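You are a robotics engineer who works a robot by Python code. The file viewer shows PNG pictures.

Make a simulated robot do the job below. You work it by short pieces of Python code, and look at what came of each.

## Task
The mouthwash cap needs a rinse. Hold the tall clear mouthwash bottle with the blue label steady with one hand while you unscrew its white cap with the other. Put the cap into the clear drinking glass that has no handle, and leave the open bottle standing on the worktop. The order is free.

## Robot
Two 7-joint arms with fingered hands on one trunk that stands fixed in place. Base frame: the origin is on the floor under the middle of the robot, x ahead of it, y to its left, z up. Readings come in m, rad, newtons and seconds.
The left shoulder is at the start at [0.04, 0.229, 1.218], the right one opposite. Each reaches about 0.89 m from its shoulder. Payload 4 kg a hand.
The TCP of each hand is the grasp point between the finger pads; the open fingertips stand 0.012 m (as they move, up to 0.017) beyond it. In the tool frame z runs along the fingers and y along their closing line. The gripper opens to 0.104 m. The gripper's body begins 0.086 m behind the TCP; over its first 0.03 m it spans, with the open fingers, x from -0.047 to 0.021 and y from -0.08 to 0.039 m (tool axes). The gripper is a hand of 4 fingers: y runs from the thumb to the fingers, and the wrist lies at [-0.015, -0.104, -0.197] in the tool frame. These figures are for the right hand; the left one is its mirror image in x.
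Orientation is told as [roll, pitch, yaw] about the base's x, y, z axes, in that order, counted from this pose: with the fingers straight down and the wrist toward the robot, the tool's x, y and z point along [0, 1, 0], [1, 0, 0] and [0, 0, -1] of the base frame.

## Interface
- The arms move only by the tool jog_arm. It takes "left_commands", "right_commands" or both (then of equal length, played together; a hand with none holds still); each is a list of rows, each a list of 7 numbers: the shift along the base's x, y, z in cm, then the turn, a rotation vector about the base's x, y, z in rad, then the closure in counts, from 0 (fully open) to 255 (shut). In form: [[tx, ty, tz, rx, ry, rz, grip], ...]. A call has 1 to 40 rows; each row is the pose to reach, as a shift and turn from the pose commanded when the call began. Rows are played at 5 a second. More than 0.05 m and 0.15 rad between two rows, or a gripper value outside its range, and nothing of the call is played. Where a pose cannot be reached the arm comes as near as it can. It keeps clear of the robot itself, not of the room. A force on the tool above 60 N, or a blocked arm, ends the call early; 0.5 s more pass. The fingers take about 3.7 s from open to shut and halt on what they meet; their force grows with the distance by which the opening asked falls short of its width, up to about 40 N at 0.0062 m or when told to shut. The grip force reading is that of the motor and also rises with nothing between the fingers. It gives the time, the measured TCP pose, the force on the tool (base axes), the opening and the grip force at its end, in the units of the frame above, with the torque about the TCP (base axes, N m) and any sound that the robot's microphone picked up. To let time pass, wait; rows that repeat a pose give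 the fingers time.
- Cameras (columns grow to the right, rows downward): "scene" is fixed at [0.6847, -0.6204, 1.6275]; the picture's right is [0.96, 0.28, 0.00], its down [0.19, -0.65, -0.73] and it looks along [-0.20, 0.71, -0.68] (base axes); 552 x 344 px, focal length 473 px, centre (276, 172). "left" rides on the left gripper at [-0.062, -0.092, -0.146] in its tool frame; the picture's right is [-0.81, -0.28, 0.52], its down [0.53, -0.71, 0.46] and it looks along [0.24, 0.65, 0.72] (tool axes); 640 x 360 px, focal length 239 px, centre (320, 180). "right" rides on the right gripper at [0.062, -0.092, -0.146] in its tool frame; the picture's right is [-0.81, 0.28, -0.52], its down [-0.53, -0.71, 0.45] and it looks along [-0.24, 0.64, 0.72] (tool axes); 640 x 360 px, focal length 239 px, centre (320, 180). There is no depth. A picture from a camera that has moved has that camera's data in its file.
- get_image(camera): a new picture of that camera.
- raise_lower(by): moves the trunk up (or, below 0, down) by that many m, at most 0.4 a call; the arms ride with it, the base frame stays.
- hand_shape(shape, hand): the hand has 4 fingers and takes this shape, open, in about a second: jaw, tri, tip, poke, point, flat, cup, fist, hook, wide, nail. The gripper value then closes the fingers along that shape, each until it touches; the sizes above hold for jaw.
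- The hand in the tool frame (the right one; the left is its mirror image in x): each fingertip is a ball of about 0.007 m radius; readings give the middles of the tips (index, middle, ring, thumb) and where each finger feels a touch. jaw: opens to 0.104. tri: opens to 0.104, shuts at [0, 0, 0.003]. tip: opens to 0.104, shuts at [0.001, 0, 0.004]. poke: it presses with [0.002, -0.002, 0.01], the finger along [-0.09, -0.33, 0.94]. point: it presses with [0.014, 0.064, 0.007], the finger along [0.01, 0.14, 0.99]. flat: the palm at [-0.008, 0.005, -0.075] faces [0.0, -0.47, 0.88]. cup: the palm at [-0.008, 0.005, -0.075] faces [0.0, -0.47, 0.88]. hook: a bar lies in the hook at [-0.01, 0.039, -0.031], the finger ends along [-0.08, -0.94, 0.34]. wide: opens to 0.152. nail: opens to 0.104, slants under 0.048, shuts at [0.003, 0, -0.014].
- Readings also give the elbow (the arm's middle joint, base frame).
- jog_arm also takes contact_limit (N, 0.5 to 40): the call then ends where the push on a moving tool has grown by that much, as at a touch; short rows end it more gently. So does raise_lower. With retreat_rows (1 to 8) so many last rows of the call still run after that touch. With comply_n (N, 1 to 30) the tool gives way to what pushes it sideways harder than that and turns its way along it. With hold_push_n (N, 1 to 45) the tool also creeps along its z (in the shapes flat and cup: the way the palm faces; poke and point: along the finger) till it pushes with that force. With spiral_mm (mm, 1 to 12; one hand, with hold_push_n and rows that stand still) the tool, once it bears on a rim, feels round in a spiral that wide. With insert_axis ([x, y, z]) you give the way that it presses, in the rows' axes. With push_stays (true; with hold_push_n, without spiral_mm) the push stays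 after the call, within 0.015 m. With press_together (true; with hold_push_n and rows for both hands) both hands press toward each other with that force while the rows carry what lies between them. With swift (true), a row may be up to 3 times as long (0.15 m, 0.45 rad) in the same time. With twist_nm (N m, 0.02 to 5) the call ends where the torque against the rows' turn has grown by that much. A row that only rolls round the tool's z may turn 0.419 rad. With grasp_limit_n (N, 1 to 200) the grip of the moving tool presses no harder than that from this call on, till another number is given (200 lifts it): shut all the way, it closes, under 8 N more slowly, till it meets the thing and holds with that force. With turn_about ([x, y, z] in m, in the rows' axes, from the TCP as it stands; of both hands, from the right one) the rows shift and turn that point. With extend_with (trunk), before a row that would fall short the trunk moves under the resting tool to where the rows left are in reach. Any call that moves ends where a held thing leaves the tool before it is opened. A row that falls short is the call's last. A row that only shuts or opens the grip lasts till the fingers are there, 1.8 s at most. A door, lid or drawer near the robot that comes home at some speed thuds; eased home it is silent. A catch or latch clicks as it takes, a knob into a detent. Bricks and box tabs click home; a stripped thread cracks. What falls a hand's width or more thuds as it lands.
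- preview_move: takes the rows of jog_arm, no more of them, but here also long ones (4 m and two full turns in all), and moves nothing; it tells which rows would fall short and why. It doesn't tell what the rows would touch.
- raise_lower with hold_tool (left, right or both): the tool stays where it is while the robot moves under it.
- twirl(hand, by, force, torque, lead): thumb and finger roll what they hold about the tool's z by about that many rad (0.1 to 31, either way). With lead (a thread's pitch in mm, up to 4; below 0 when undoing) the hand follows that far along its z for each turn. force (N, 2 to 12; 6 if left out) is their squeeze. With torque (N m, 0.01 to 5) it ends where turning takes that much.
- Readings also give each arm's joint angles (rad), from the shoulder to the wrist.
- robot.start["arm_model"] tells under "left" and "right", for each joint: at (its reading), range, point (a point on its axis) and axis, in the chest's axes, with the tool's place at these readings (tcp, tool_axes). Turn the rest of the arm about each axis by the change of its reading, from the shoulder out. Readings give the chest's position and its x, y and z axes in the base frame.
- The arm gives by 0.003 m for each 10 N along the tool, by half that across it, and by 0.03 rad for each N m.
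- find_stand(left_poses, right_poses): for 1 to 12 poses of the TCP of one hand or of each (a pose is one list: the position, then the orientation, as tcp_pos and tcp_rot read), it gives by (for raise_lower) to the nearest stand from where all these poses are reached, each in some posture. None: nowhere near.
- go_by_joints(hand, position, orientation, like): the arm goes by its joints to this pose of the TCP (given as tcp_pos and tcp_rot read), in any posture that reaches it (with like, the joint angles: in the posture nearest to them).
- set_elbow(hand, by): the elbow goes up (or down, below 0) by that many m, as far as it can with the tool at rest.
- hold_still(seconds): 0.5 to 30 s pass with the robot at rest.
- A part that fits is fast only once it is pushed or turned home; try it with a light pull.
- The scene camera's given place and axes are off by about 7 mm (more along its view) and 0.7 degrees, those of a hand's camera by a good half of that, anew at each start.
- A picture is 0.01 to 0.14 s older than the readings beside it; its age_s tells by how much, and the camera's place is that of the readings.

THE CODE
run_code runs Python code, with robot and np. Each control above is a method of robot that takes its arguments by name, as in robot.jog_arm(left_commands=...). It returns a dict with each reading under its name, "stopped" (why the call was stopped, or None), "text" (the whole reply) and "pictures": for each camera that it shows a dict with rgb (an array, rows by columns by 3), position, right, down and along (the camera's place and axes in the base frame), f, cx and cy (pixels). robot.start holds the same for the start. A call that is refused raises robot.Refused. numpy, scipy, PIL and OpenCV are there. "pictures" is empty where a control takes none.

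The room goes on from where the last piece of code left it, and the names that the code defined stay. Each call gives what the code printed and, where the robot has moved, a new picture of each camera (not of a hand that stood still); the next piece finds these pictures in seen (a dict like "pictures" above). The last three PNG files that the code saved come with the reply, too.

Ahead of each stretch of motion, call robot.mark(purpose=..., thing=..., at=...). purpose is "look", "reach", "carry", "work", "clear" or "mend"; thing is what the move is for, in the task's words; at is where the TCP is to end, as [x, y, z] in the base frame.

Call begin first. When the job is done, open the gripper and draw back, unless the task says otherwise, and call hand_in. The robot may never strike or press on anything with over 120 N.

Request:
begin()

```text
The code runs in /workdir/runs/start0.
clock: 0.0
left_tcp_pos: [0.6216, 0.0898, 1.2563]
left_tcp_rot: [0.0, 0.001, 0.002]
left_contact_force: [-1.0, 0.7, 0.1]
left_wrist_torque: [0.02, 0.03, -0.03]
left_finger_gap: 0.1036
left_gripper_force: 0.0
left_shape: jaw
left_fingertips: [[-0.0065, 0.0575, 0.002], [0.0114, 0.0597, 0.0041], [0.0279, 0.0594, -0.001], [0.0, -0.0595, 0.0024]]
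left_joint angles: [1.616, 0.305, -0.867, 1.463, 0.894, -1.913, 0.822]
left_elbow: [0.3733, 0.3115, 1.2546]
right_tcp_pos: [0.4128, -0.3137, 1.2188]
right_tcp_rot: [0.0, 0.0, -0.001]
right_contact_force: [0.5, 0.3, -0.6]
right_wrist_torque: [-0.03, 0.0, -0.01]
right_finger_gap: 0.1038
right_gripper_force: 0.1
right_shape: jaw
right_fingertips: [[0.0067, 0.0581, 0.0025], [-0.0111, 0.0592, 0.0048], [-0.0284, 0.0592, -0.0001], [-0.0001, -0.0595, 0.0019]]
right_joint angles: [0.232, 2.262, 0.15, 2.267, -1.25, 0.92, -2.349]
right_elbow: [0.02, -0.4918, 1.4415]
trunk travel left (down, up): [-0.423, 0.084]
chest position: [0.0168, -0.0002, 1.2176]
chest axes: [[0.9999, -0.0002, -0.0135], [0.0002, 1.0, 0.0], [0.0135, 0.0, 0.9999]]
at 0 s; pictures: scene, right, left
```

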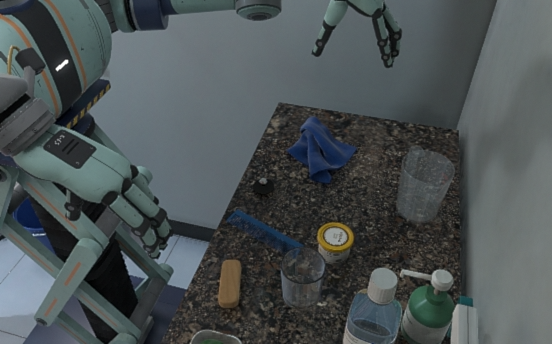

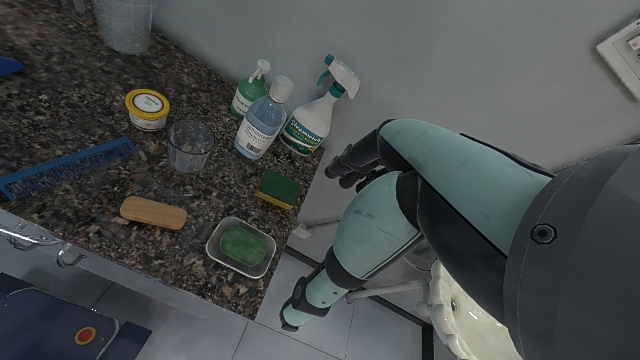

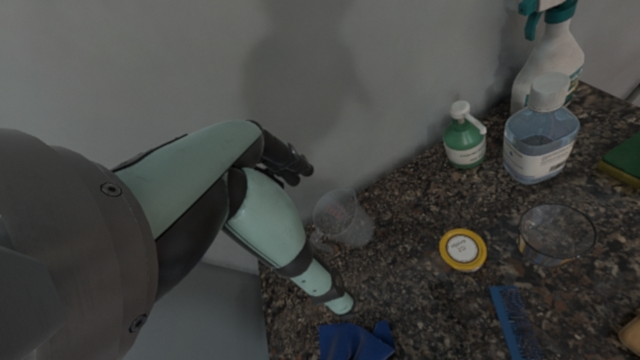

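```python
from PIL import Image
import json
P=robot.start['pictures']
for k,v in P.items():
    print(k,{a:(np.round(b,4).tolist() if a!='rgb' else b.shape) for a,b in v.items()})
    im=Image.fromarray(v['rgb']); im.resize((im.width*3,im.height*3),Image.LANCZOS).save(f'{k}0.png')
print(robot.start.keys())
print(robot.start['arm_model'])
```

```text
scene {'position': [0.6847, -0.6204, 1.6275], 'right': [0.9604, 0.2786, 0.0], 'down': [0.1889, -0.6513, -0.7349], 'along': [-0.2047, 0.7058, -0.6782], 'f': 472.6, 'cx': 276.0, 'cy': 172.0, 'age_s': 0.052, 'rgb': (344, 552, 3)}
right {'position': [0.3195, -0.2504, 1.3661], 'right': [0.2763, -0.8099, 0.5174], 'down': [-0.7127, -0.5338, -0.455], 'along': [0.6448, -0.2431, -0.7248], 'f': 239.3, 'cx': 320.0, 'cy': 180.0, 'age_s': 0.031, 'rgb': (360, 640, 3)}
left {'position': [0.5308, 0.0271, 1.402], 'right': [-0.2735, -0.8098, -0.519], 'down': [-0.7137, 0.5327, -0.455], 'along': [0.6449, 0.2459, -0.7236], 'f': 239.3, 'cx': 320.0, 'cy': 180.0, 'age_s': 0.028, 'rgb': (360, 640, 3)}
dict_keys(['stopped', 'text', 'clock', 'left_tcp_pos', 'left_tcp_rot', 'left_contact_force', 'left_wrist_torque', 'left_finger_gap', 'left_gripper_force', 'left_shape', 'left_fingertips', 'left_joint angles', 'left_elbow', 'right_tcp_pos', 'right_tcp_rot', 'right_contact_force', 'right_wrist_torque', 'right_finger_gap', 'right_gripper_force', 'right_shape', 'right_fingertips', 'right_joint angles', 'right_elbow', 'trunk travel left (down, up)', 'chest position', 'chest axes', 'pictures', 'arm_model'])
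{'left': {'at': [1.61583, 0.30543, -0.86743, 1.46276, 0.89326, -1.91358, 0.8217], 'range': [[-1.15192, 2.96706], [-0.40143, 2.56563], [-2.56563, 2.56563], [0.03491, 2.51327], [-2.86234, 2.86234], [-2.00713, 2.00713], [-3.00197, 3.00197]], 'point': [[0.0236, 0.1579, 0.0007], [0.0236, 0.2289, 0.0007], [0.122, 0.26, 0.0065], [0.3574, 0.3104, 0.04], [0.4151, 0.2521, 0.1062], [0.4779, 0.104, 0.2481], [0.5122, 0.1041, 0.2051]], 'axis': [[0.0, -1.0, 0.0], [-0.0585, 0.0, 0.9983], [-0.9521, -0.3007, -0.0558], [0.2388, -0.6168, -0.75], [-0.2927, 0.6907, -0.6612], [-0.5717, -0.6807, -0.4581], [-0.6235, -0.0024, 0.7818]], 'slides': [False, False, False, False, False, False, False], 'tcp': [0.5877, 0.0895, 0.0538], 'tool_axes': [[-0.0012, 1.0, 0.0021], [0.9996, 0.0012, 0.0275], [0.0275, 0.0021, -0.9996]]}, 'right': {'at': [0.23126, 2.26282, 0.14992, 2.26631, -1.25035, 0.91892, -2.34956], 'range': [[-1.15192, 2.96706], [-0.40143, 2.56563], [-2.56563, 2.56563], [0.03491, 2.51327], [-2.86234, 2.86234], [-2.00713, 2.00713], [-3.00197, 3.00197]], 'point': [[0.0236, -0.1579, 0.0007], [0.0236, -0.2289, 0.0007], [0.0076, -0.3085, 0.0647], [-0.0014, -0.4912, 0.2247], [0.0953, -0.4502, 0.2331], [0.27, -0.3286, 0.2059], [0.3043, -0.3286, 0.1628]], 'axis': [[0.0, -1.0, 0.0], [-0.9702, 0.0, -0.2424], [-0.1546, -0.77, 0.6191], [-0.3294, 0.6309, 0.7024], [0.8141, 0.5666, -0.1271], [-0.5576, 0.7018, -0.4433], [0.6227, 0.0004, -0.7825]], 'slides': [False, False, False, False, False, False, False], 'tcp': [0.3796, -0.3136, 0.0114], 'tool_axes': [[-0.0009, 1.0, -0.0001], [0.9997, 0.0009, 0.0264], [0.0264, -0.0001, -0.9997]]}}
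at 0 s; pictures: scene0.png, right0.png, left0.png
```

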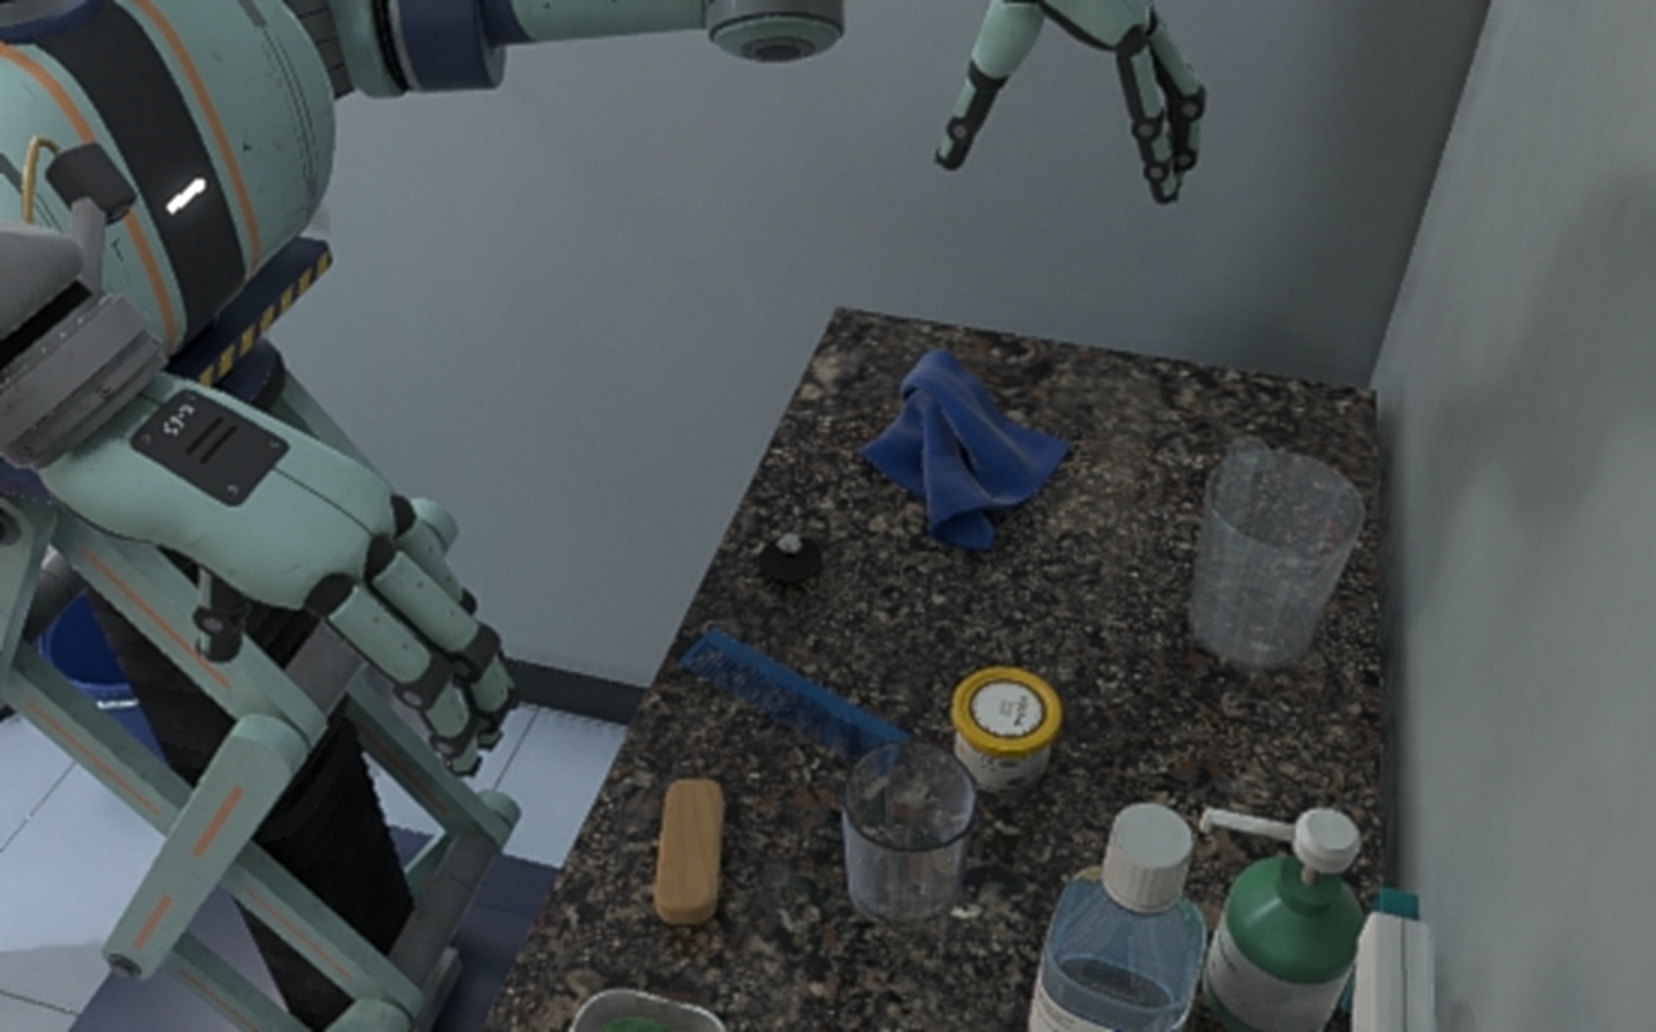

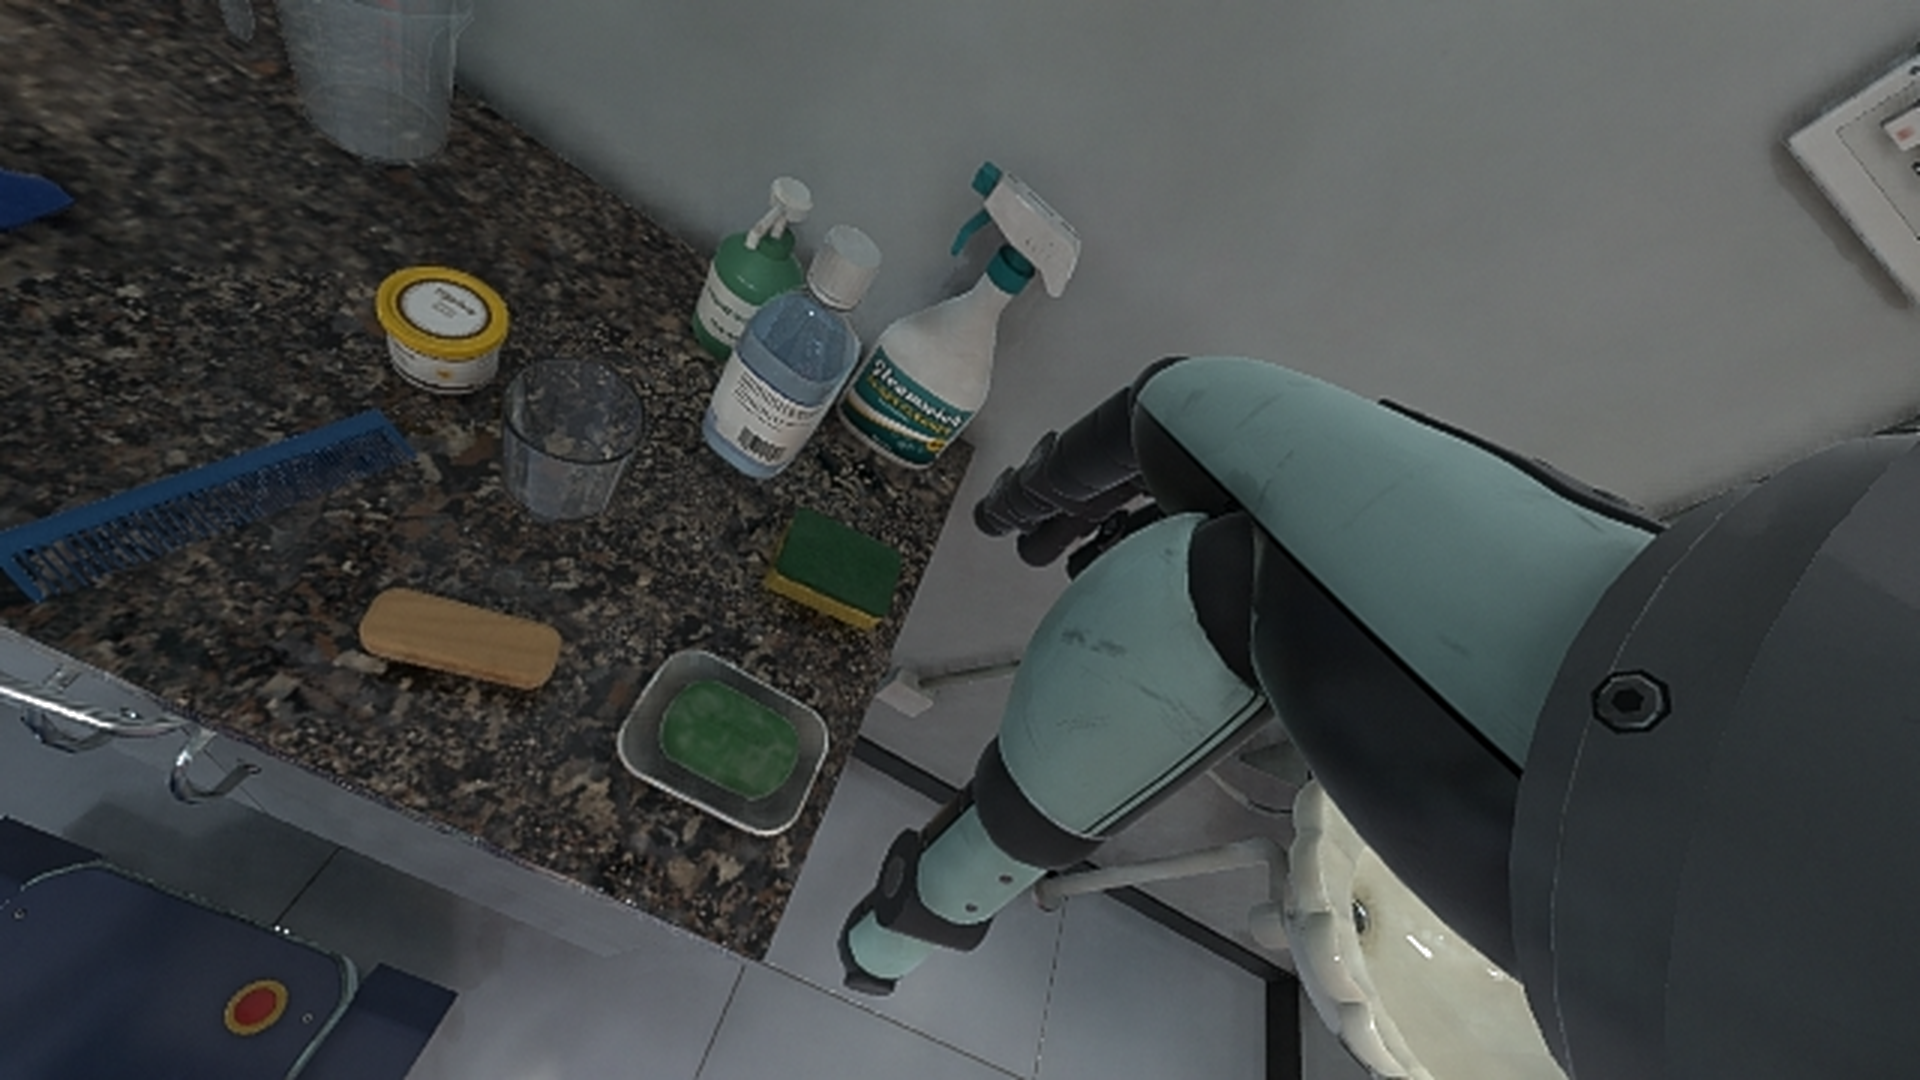

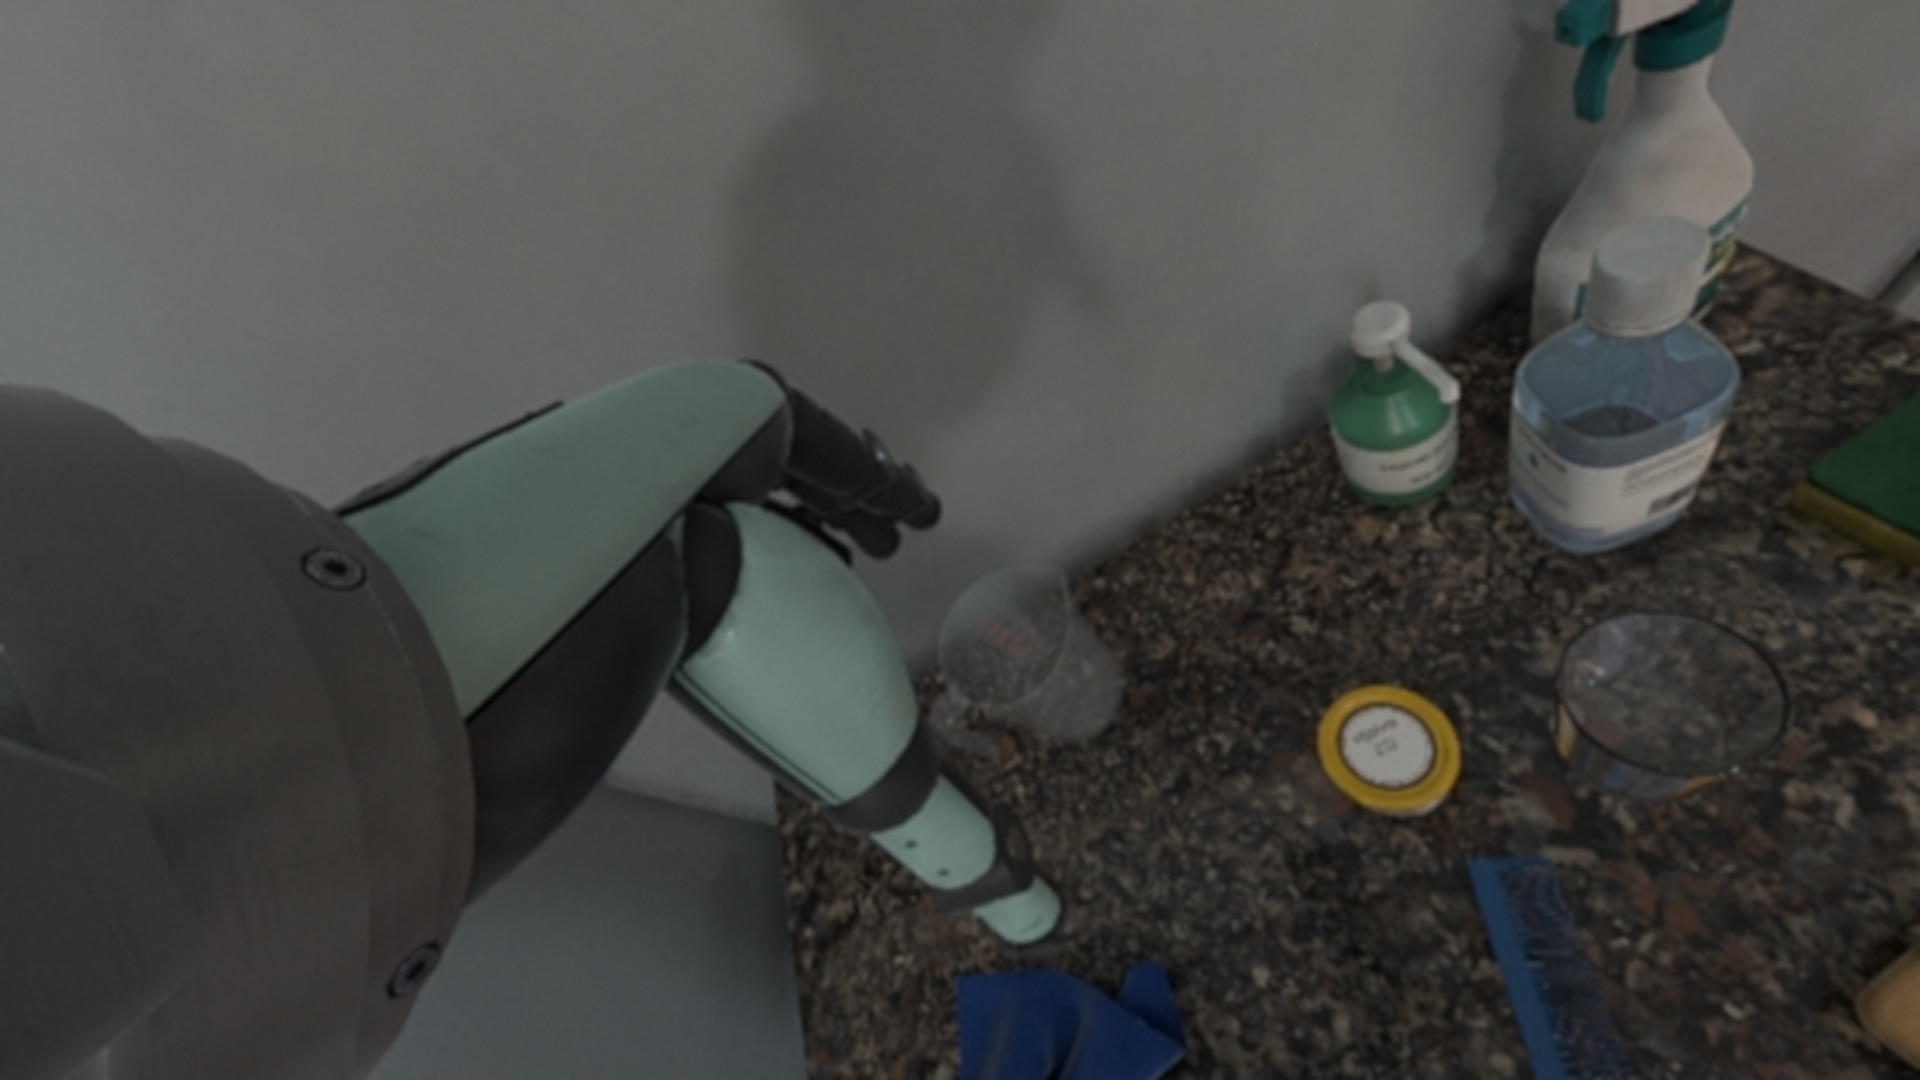

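```python
def ray(c,u,v):
    d=np.array(c['along'])+np.array(c['right'])*(u-c['cx'])/c['f']+np.array(c['down'])*(v-c['cy'])/c['f']
    return np.array(c['position']),d/np.linalg.norm(d)
def proj(c,p):
    d=np.array(p)-np.array(c['position'])
    z=d@np.array(c['along'])
    return np.stack([c['cx']+c['f']*(d@np.array(c['right']))/z,c['cy']+c['f']*(d@np.array(c['down']))/z],-1)
def tri(obs):
    A=np.zeros((3,3));b=np.zeros(3);R=[]
    for c,u,v in obs:
        o,d=ray(c,u,v);M=np.eye(3)-np.outer(d,d);A+=M;b+=M@o;R.append((o,M))
    p=np.linalg.solve(A,b)
    return p,[float(np.round(np.linalg.norm(M@(p-o)),4)) for o,M in R]
def onz(c,u,v,z):
    o,d=ray(c,u,v);return o+d*(z-o[2])/d[2]
S,Rr,L=P['scene'],P['right'],P['left']
pts={'cap':((1151,835),(851,247),(1652,252)),'lid':((1006,708),(443,308),(1388,745)),'glass':((910,797),(574,411),(1672,694)),'pump':((1328,833),(792,194),(1381,322)),'comb':((908,738),(378,410),(1470,860)),'nozzle':((1207,825),(752,243),(1449,396))}
for k,(a,b,c) in pts.items():
    ob=[(S,a[0]/3,a[1]/3),(Rr,b[0]/3,b[1]/3),(L,c[0]/3,c[1]/3)]
    p,e=tri(ob);print(k,p.round(4),e, tri(ob[1:])[0].round(4))
def crop(c,box,s,name):
    im=Image.fromarray(c['rgb']).crop(box);im=im.resize((im.width*s,im.height*s),Image.BICUBIC)
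    im=im.point(lambda x:min(255,int(255*(x/255)**0.75)));im.save(name)
crop(Rr,(150,40,380,230),6,'a.png');crop(L,(420,0,640,280),5,'b.png');crop(S,(260,210,500,344),7,'c.png')
```

```text
cap [ 0.73   -0.2071  1.0789] [0.0106, 0.0034, 0.0077] [ 0.7378 -0.2051  1.0778]
lid [ 0.6394 -0.0108  0.9125] [0.0116, 0.0046, 0.0085] [ 0.6455 -0.0068  0.9118]
glass [ 0.5996 -0.1244  0.9484] [0.0095, 0.0048, 0.0061] [ 0.6037 -0.1213  0.9499]
pump [ 0.8192 -0.1408  1.0247] [0.01, 0.0022, 0.0081] [ 0.829  -0.1388  1.0218]
comb [ 0.5775 -0.0135  0.862 ] [0.0124, 0.0051, 0.0088] [ 0.5837 -0.0094  0.8611]
nozzle [ 0.7626 -0.1409  1.0087] [0.0109, 0.0028, 0.0085] [ 0.7728 -0.1388  1.0047]
at 0 s; pictures: a.png, b.png, c.png
```

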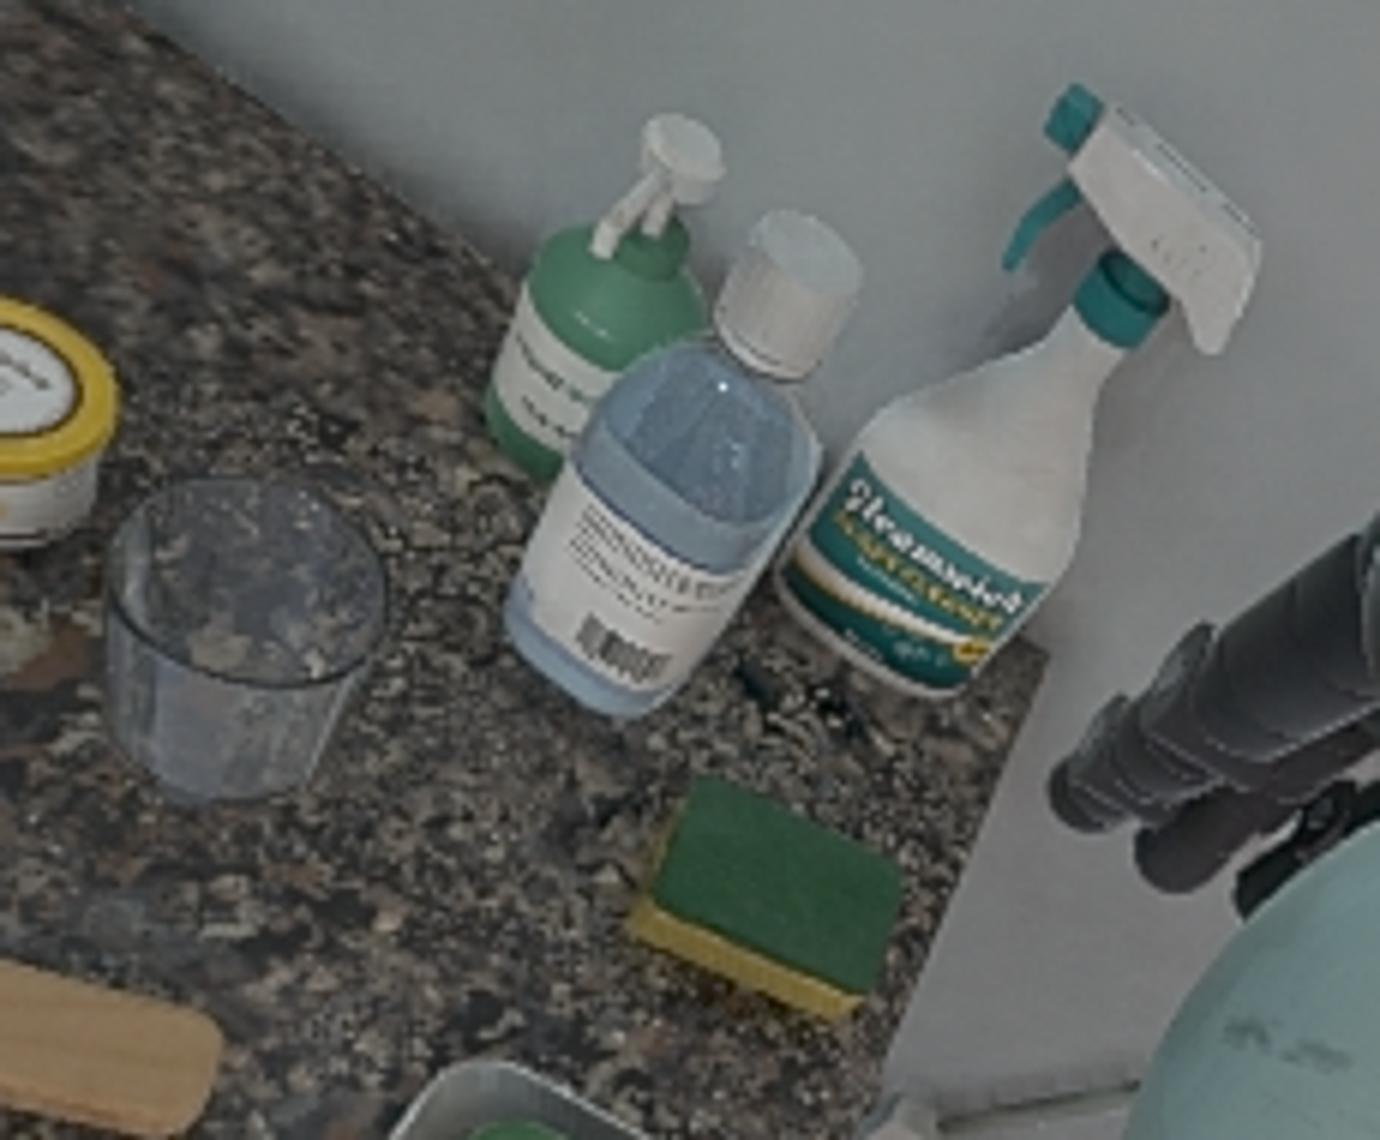

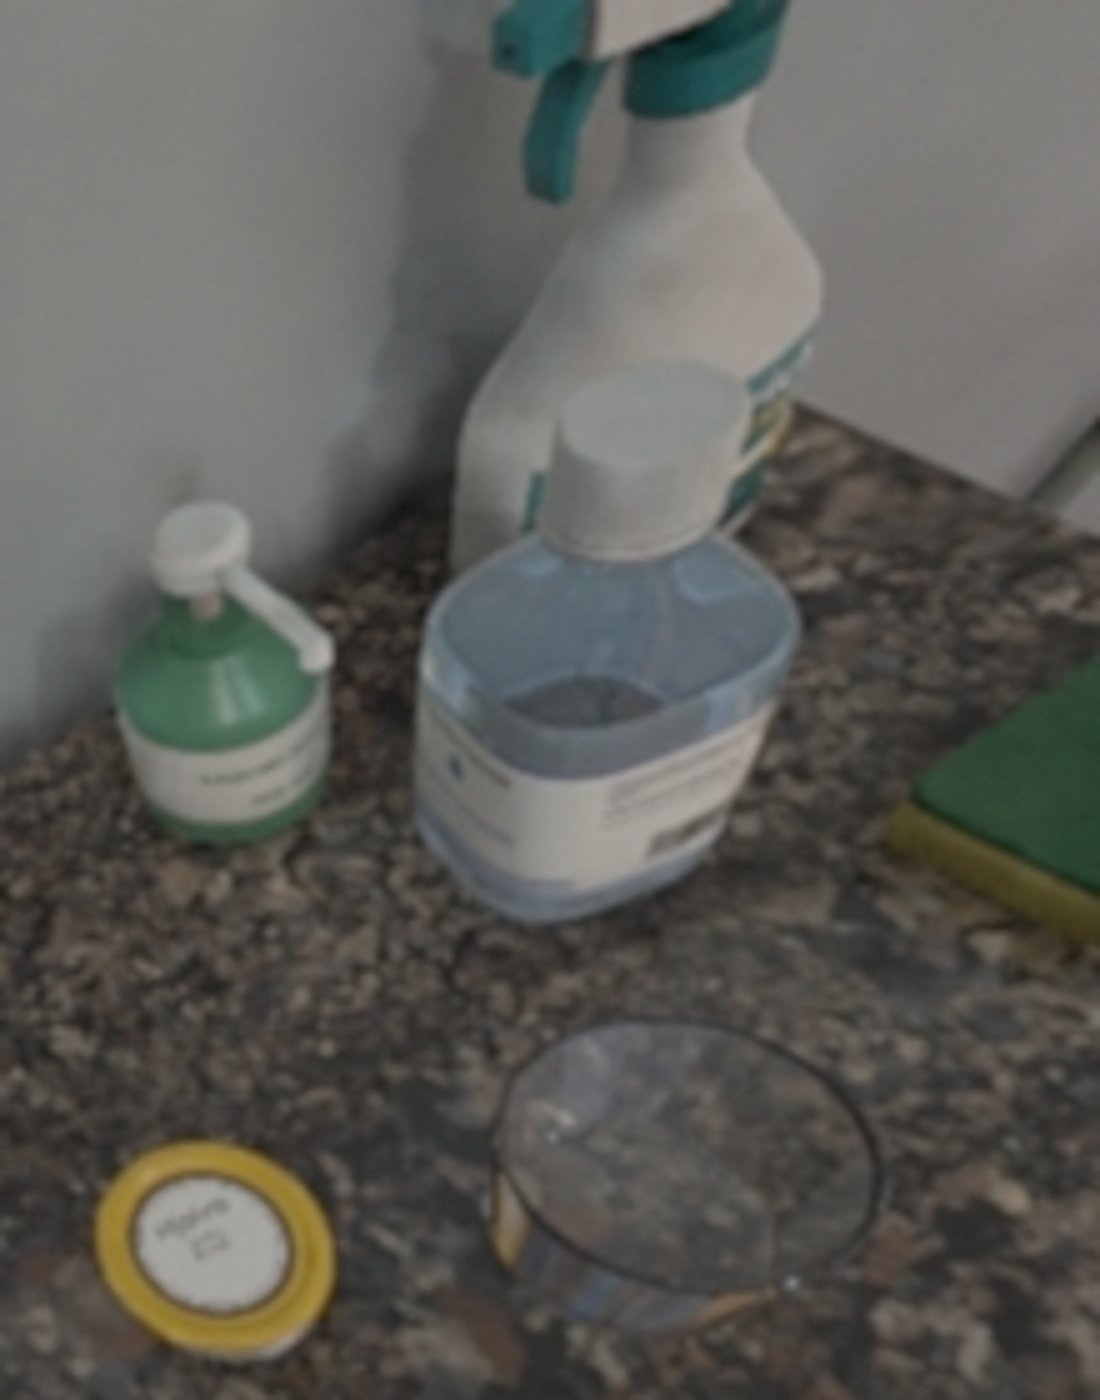

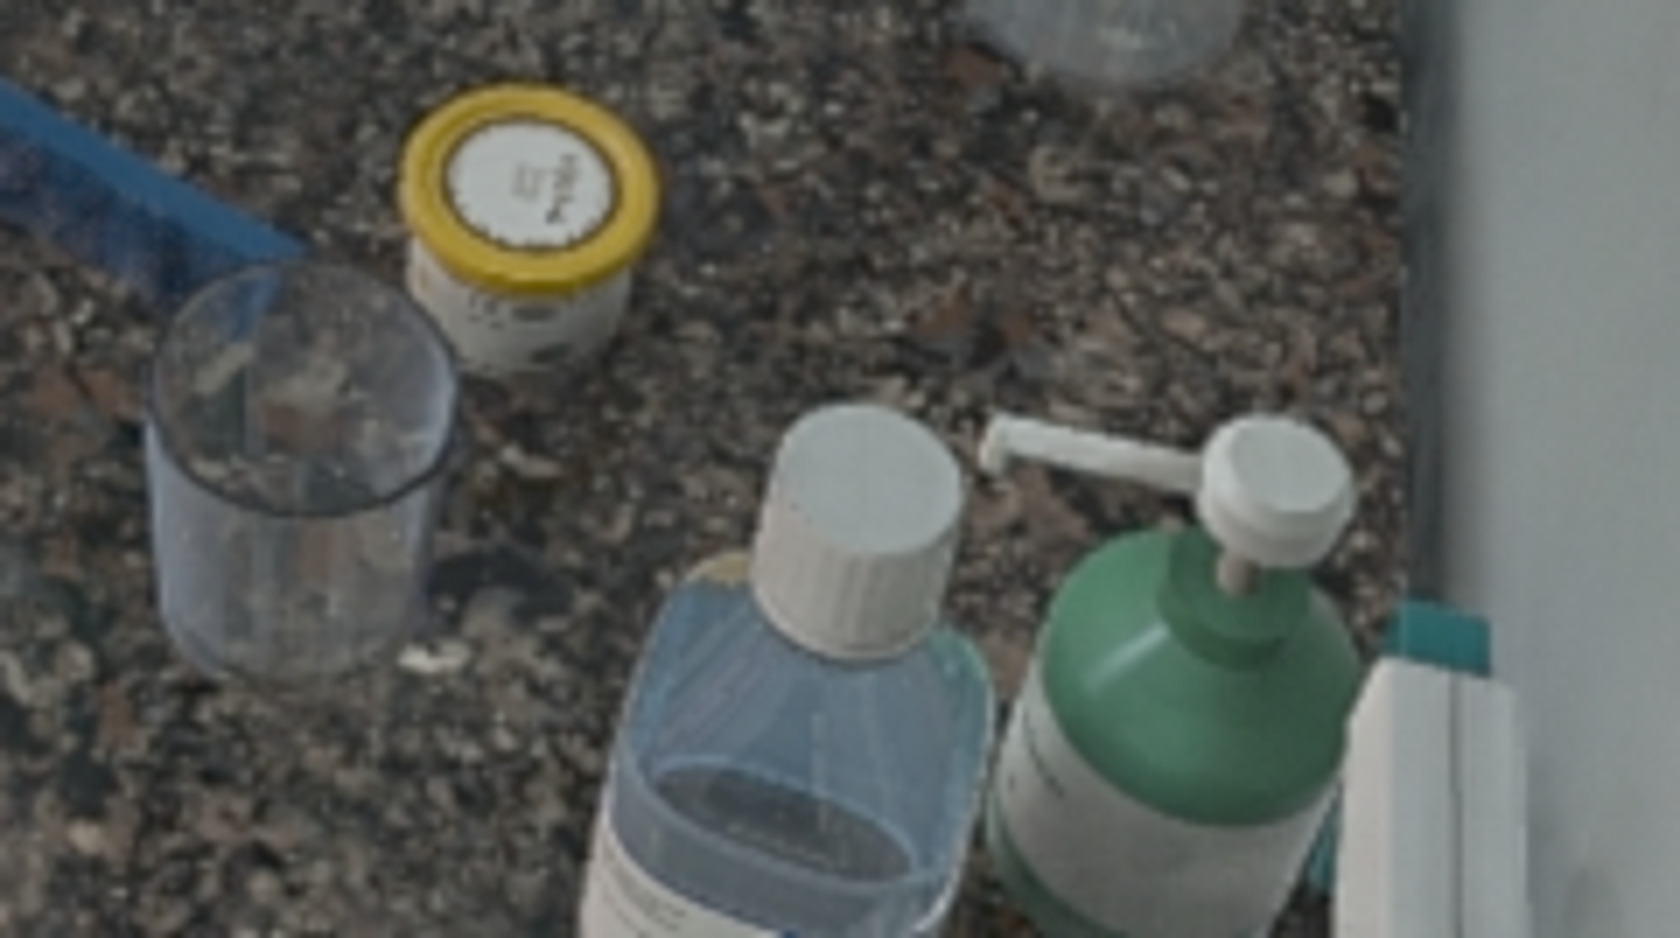

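```python
from scipy.spatial.transform import Rotation as Rot
from PIL import ImageDraw
import cv2
R0=np.array([[0,1,0],[1,0,0],[0,0,-1.]]).T
def toolR(rpy): return Rot.from_euler('xyz',rpy).as_matrix()@R0
def rpyof(R): return Rot.from_matrix(R@R0.T).as_euler('xyz')
st=robot.start
def tips(r,h): return np.array(r[h+'_tcp_pos'])+np.array(r[h+'_fingertips'])@toolR(r[h+'_tcp_rot']).T
def draw(c,name,pts=(),lines=(),s=3,box=None):
    im=Image.fromarray(c['rgb'])
    if box is None: box=(0,0,im.width,im.height)
    im=im.crop(box);im=im.resize((im.width*s,im.height*s),Image.BICUBIC).point(lambda x:min(255,int(255*(x/255)**0.75)))
    d=ImageDraw.Draw(im);o=np.array(box[:2])
    for p in pts:
        u,v=(proj(c,p)-o)*s;d.ellipse([u-3,v-3,u+3,v+3],outline='red',width=2)
    for l in lines:
        q=(proj(c,np.array(l))-o)*s;d.line([tuple(x) for x in q],fill='red',width=1)
    im.save(name)
draw(S,'a.png',list(tips(st,'left'))+list(tips(st,'right')))
def ortho(c,z,x0=0.35,x1=0.95,y0=-0.45,y1=0.45,res=0.001):
    xs=np.arange(x1,x0,-res);ys=np.arange(y1,y0,-res)
    X,Y=np.meshgrid(xs,ys,indexing='ij');q=proj(c,np.stack([X,Y,np.full_like(X,z)],-1))-0.5
    return cv2.remap(c['rgb'],q[...,0].astype('f4'),q[...,1].astype('f4'),cv2.INTER_CUBIC)
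O=[ortho(c,0.857) for c in (S,Rr,L)]
Image.fromarray(np.vstack(O)).point(lambda x:min(255,int(255*(x/255)**0.7))).save('b.png')
draw(Rr,'c.png',list(tips(st,'right')),box=(240,120,420,360),s=5)
```

```text
at 0 s; pictures: a.png, b.png, c.png
```

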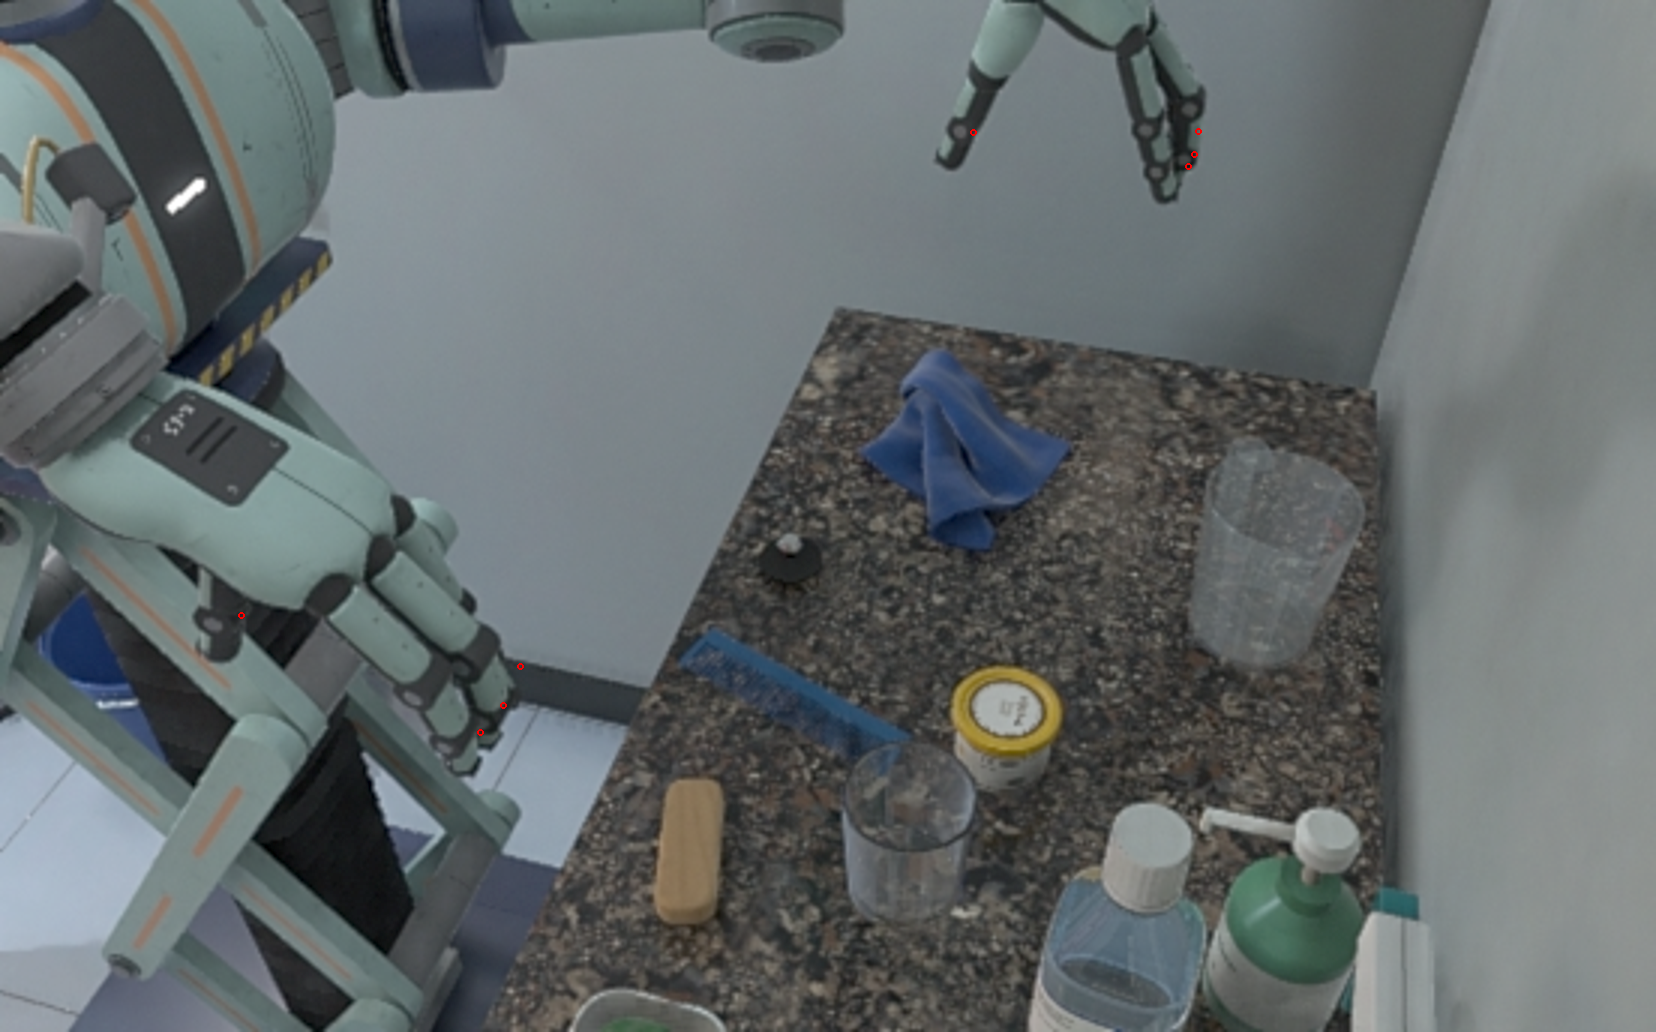

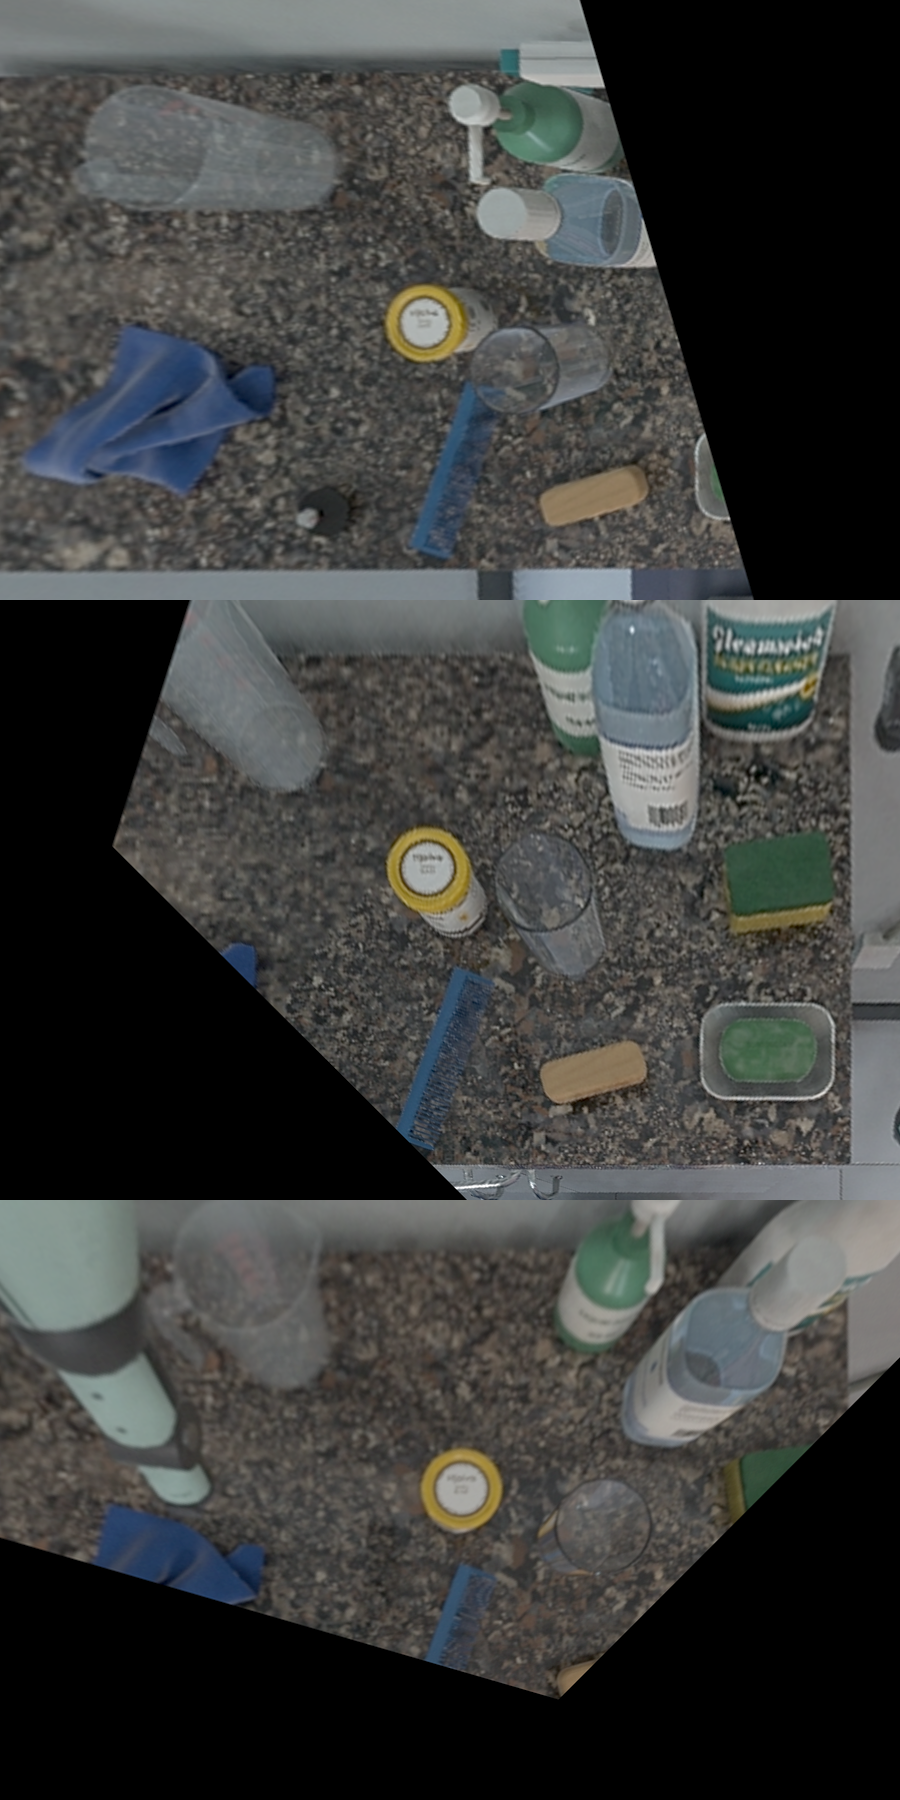

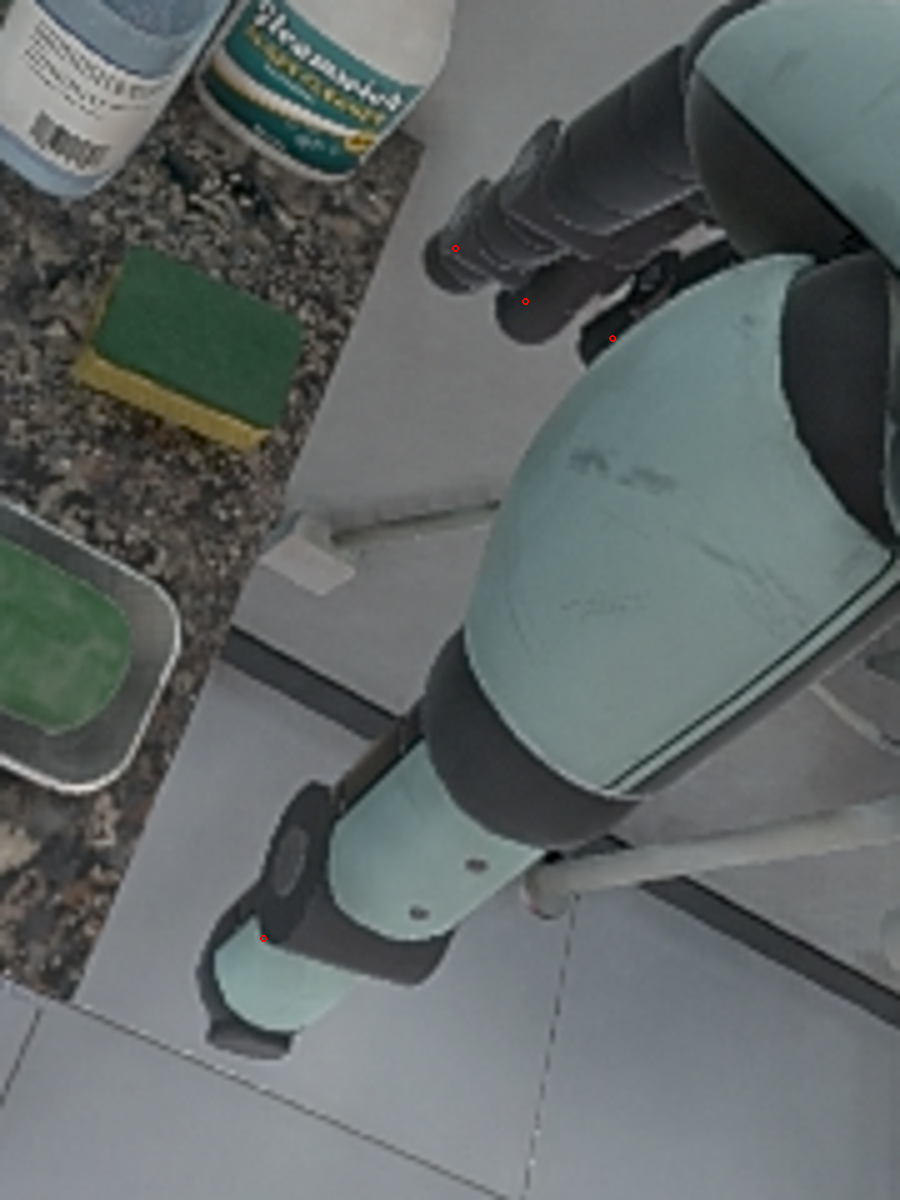

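```python
from scipy.optimize import least_squares
def corr(c,x):
    M=np.array([c['right'],c['down'],c['along']]).T
    M2=M@Rot.from_rotvec(x[3:6]).as_matrix()
    d=dict(c);d['position']=np.array(c['position'])+M@x[:3];d['right'],d['down'],d['along']=M2.T
    return d
def planematch(c1,c2,z,step=30,hw=22,sr=28,thr=0.6):
    A=cv2.GaussianBlur(ortho(c1,z).astype('f4'),(0,0),1.5);B=cv2.GaussianBlur(ortho(c2,z).astype('f4'),(0,0),1.5)
    out=[]
    for i in range(80,545,step):
        for j in range(60,830,step):
            t=A[i-hw:i+hw+1,j-hw:j+hw+1];s=B[i-hw-sr:i+hw+sr+1,j-hw-sr:j+hw+sr+1]
            if t.sum(2).min()<3 or s.sum(2).max()<3 or t.mean()>75 or t.max()>135 or t.std()<4 or (t[...,2]-t[...,0]).max()>22: continue
            m=cv2.matchTemplate(s,t,cv2.TM_CCOEFF_NORMED);a,b=np.unravel_index(m.argmax(),m.shape)
            if m.max()<thr or a in(0,2*sr) or b in (0,2*sr): continue
            da=0.5*(m[a-1,b]-m[a+1,b])/(m[a-1,b]-2*m[a,b]+m[a+1,b]);db=0.5*(m[a,b-1]-m[a,b+1])/(m[a,b-1]-2*m[a,b]+m[a,b+1])
            p1=[0.95-i*.001,0.45-j*.001,z];p2=[0.95-(i+a+da-sr)*.001,0.45-(j+b+db-sr)*.001,z]
            out.append((proj(c1,p1),proj(c2,p2)))
    return out
cams=[S,Rr,L]
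PM={(a,b):planematch(cams[a],cams[b],0.857) for a,b in[(0,1),(0,2),(1,2)]}
print({k:len(v) for k,v in PM.items()})
tl,tr=tips(st,'left'),tips(st,'right')
known=[(0,tl[3],(951/3,156/3),1),(0,tl[0],(1166/3,190/3),1),(0,tr[3],(217/3,640/3),1.5),(0,tr[2],(463/3,757/3),1.5),(0,tr[1],(485/3,730/3),1.5),
(1,tr[0],(331,172.4),1.5),(1,tr[1],(345.6,182.4),1.5),(1,tr[3],(291.6,315),4),(2,tl[0],(920/3,508/3),1.5),(2,tl[1],(879/3,538/3),1.5),(2,tl[3],(1027/3,908/3),4)]
def res(x):
    C=[corr(c,x[6*i:6*i+6]) for i,c in enumerate(cams)];z=x[18];r=[]
    for i in range(3):
        k=1 if i==0 else .55
        r+=list(x[6*i:6*i+6]/(k*np.array([.005,.005,.008,.009,.009,.009])))
    for (a,b),ms in PM.items():
        for p,q in ms: r+=list((proj(C[b],onz(C[a],*p,z))-q)/0.5)
    for i,p,uv,s in known: r+=list((proj(C[i],p)-uv)/s)
    for k,o in pts.items():
        ob=[(C[i],o[i][0]/3,o[i][1]/3) for i in range(3)];p,_=tri(ob)
        for c,u,v in ob: r+=list((proj(c,p)-(u,v))/0.8)
    return np.array(r)
sol=least_squares(res,np.r_[np.zeros(18),0.857],loss='soft_l1',f_scale=2,x_scale=0.01);X=sol.x
print(X[:18].reshape(3,6).round(4),X[18],np.median(abs(sol.fun)),sol.fun[-58:].round(1))
CX={'scene':X[:6],'right':X[6:12],'left':X[12:18]}
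Sc,Rc,Lc=[corr(P[k],CX[k]) for k in('scene','right','left')]
for k,(a,b,c) in pts.items():
    p,e=tri([(Sc,a[0]/3,a[1]/3),(Rc,b[0]/3,b[1]/3),(Lc,c[0]/3,c[1]/3)]);print(k,p.round(4),e)
ZT=X[18]
for c,uv in[(Sc,(837,307)),(Sc,(1376,392)),(Sc,(490,1020)),(Sc,(1385,860)),(Rc,(765,960)),(Rc,(974,449))]: print(onz(c,uv[0]/3,uv[1]/3,ZT).round(4))
```

```text
{(0, 1): 98, (0, 2): 90, (1, 2): 122}
[[ 0.0074 -0.0041 -0.004   0.0098  0.0039  0.0055]
 [-0.     -0.0007  0.0016  0.0048 -0.      0.0011]
 [ 0.0032  0.0013 -0.0087  0.0005 -0.0006  0.0017]] 0.8710378409083097 0.2420292764693528 [ 0.2 -0.1 -0.7 -0.3  0.8  0.5 -1.2  0.3 -0.9  0.3  0.1 -0.6 -0.2 -0.1
  0.2 -0.8 -0.   0.2 -0.2 -0.1  0.2 -0.2 -0.2 -0.8  0.7  0.8 -1.1  0.3
 -0.1 -0.3  1.   0.4 -0.4  0.5 -1.1 -0.5  1.   0.5 -2.3 -0.6 -0.4 -0.2
  0.6  0.2 -0.6  0.3  0.6 -0.3  0.6  0.3  0.4  0.7  0.2 -0.1 -0.2  0.2
  0.1 -0.3]
cap [ 0.7288 -0.206   1.0857] [0.0009, 0.0014, 0.0008]
lid [ 0.6386 -0.0108  0.9234] [0.0005, 0.0013, 0.0009]
glass [ 0.5985 -0.1232  0.9597] [0.0018, 0.0014, 0.0019]
pump [ 0.8186 -0.1404  1.0313] [0.0006, 0.001, 0.0009]
comb [ 0.5769 -0.0138  0.8758] [0.001, 0.0007, 0.0009]
nozzle [ 0.7616 -0.1402  1.016 ] [0.0002, 0.0004, 0.0003]
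[0.3886 0.4809 0.871 ]
[0.8843 0.4807 0.871 ]
[ 0.3919 -0.2769  0.871 ]
[ 0.8881 -0.0246  0.871 ]
[ 0.3901 -0.3957  0.871 ]
[ 0.8827 -0.3929  0.871 ]
at 0 s; pictures: none, as the robot has not moved
```

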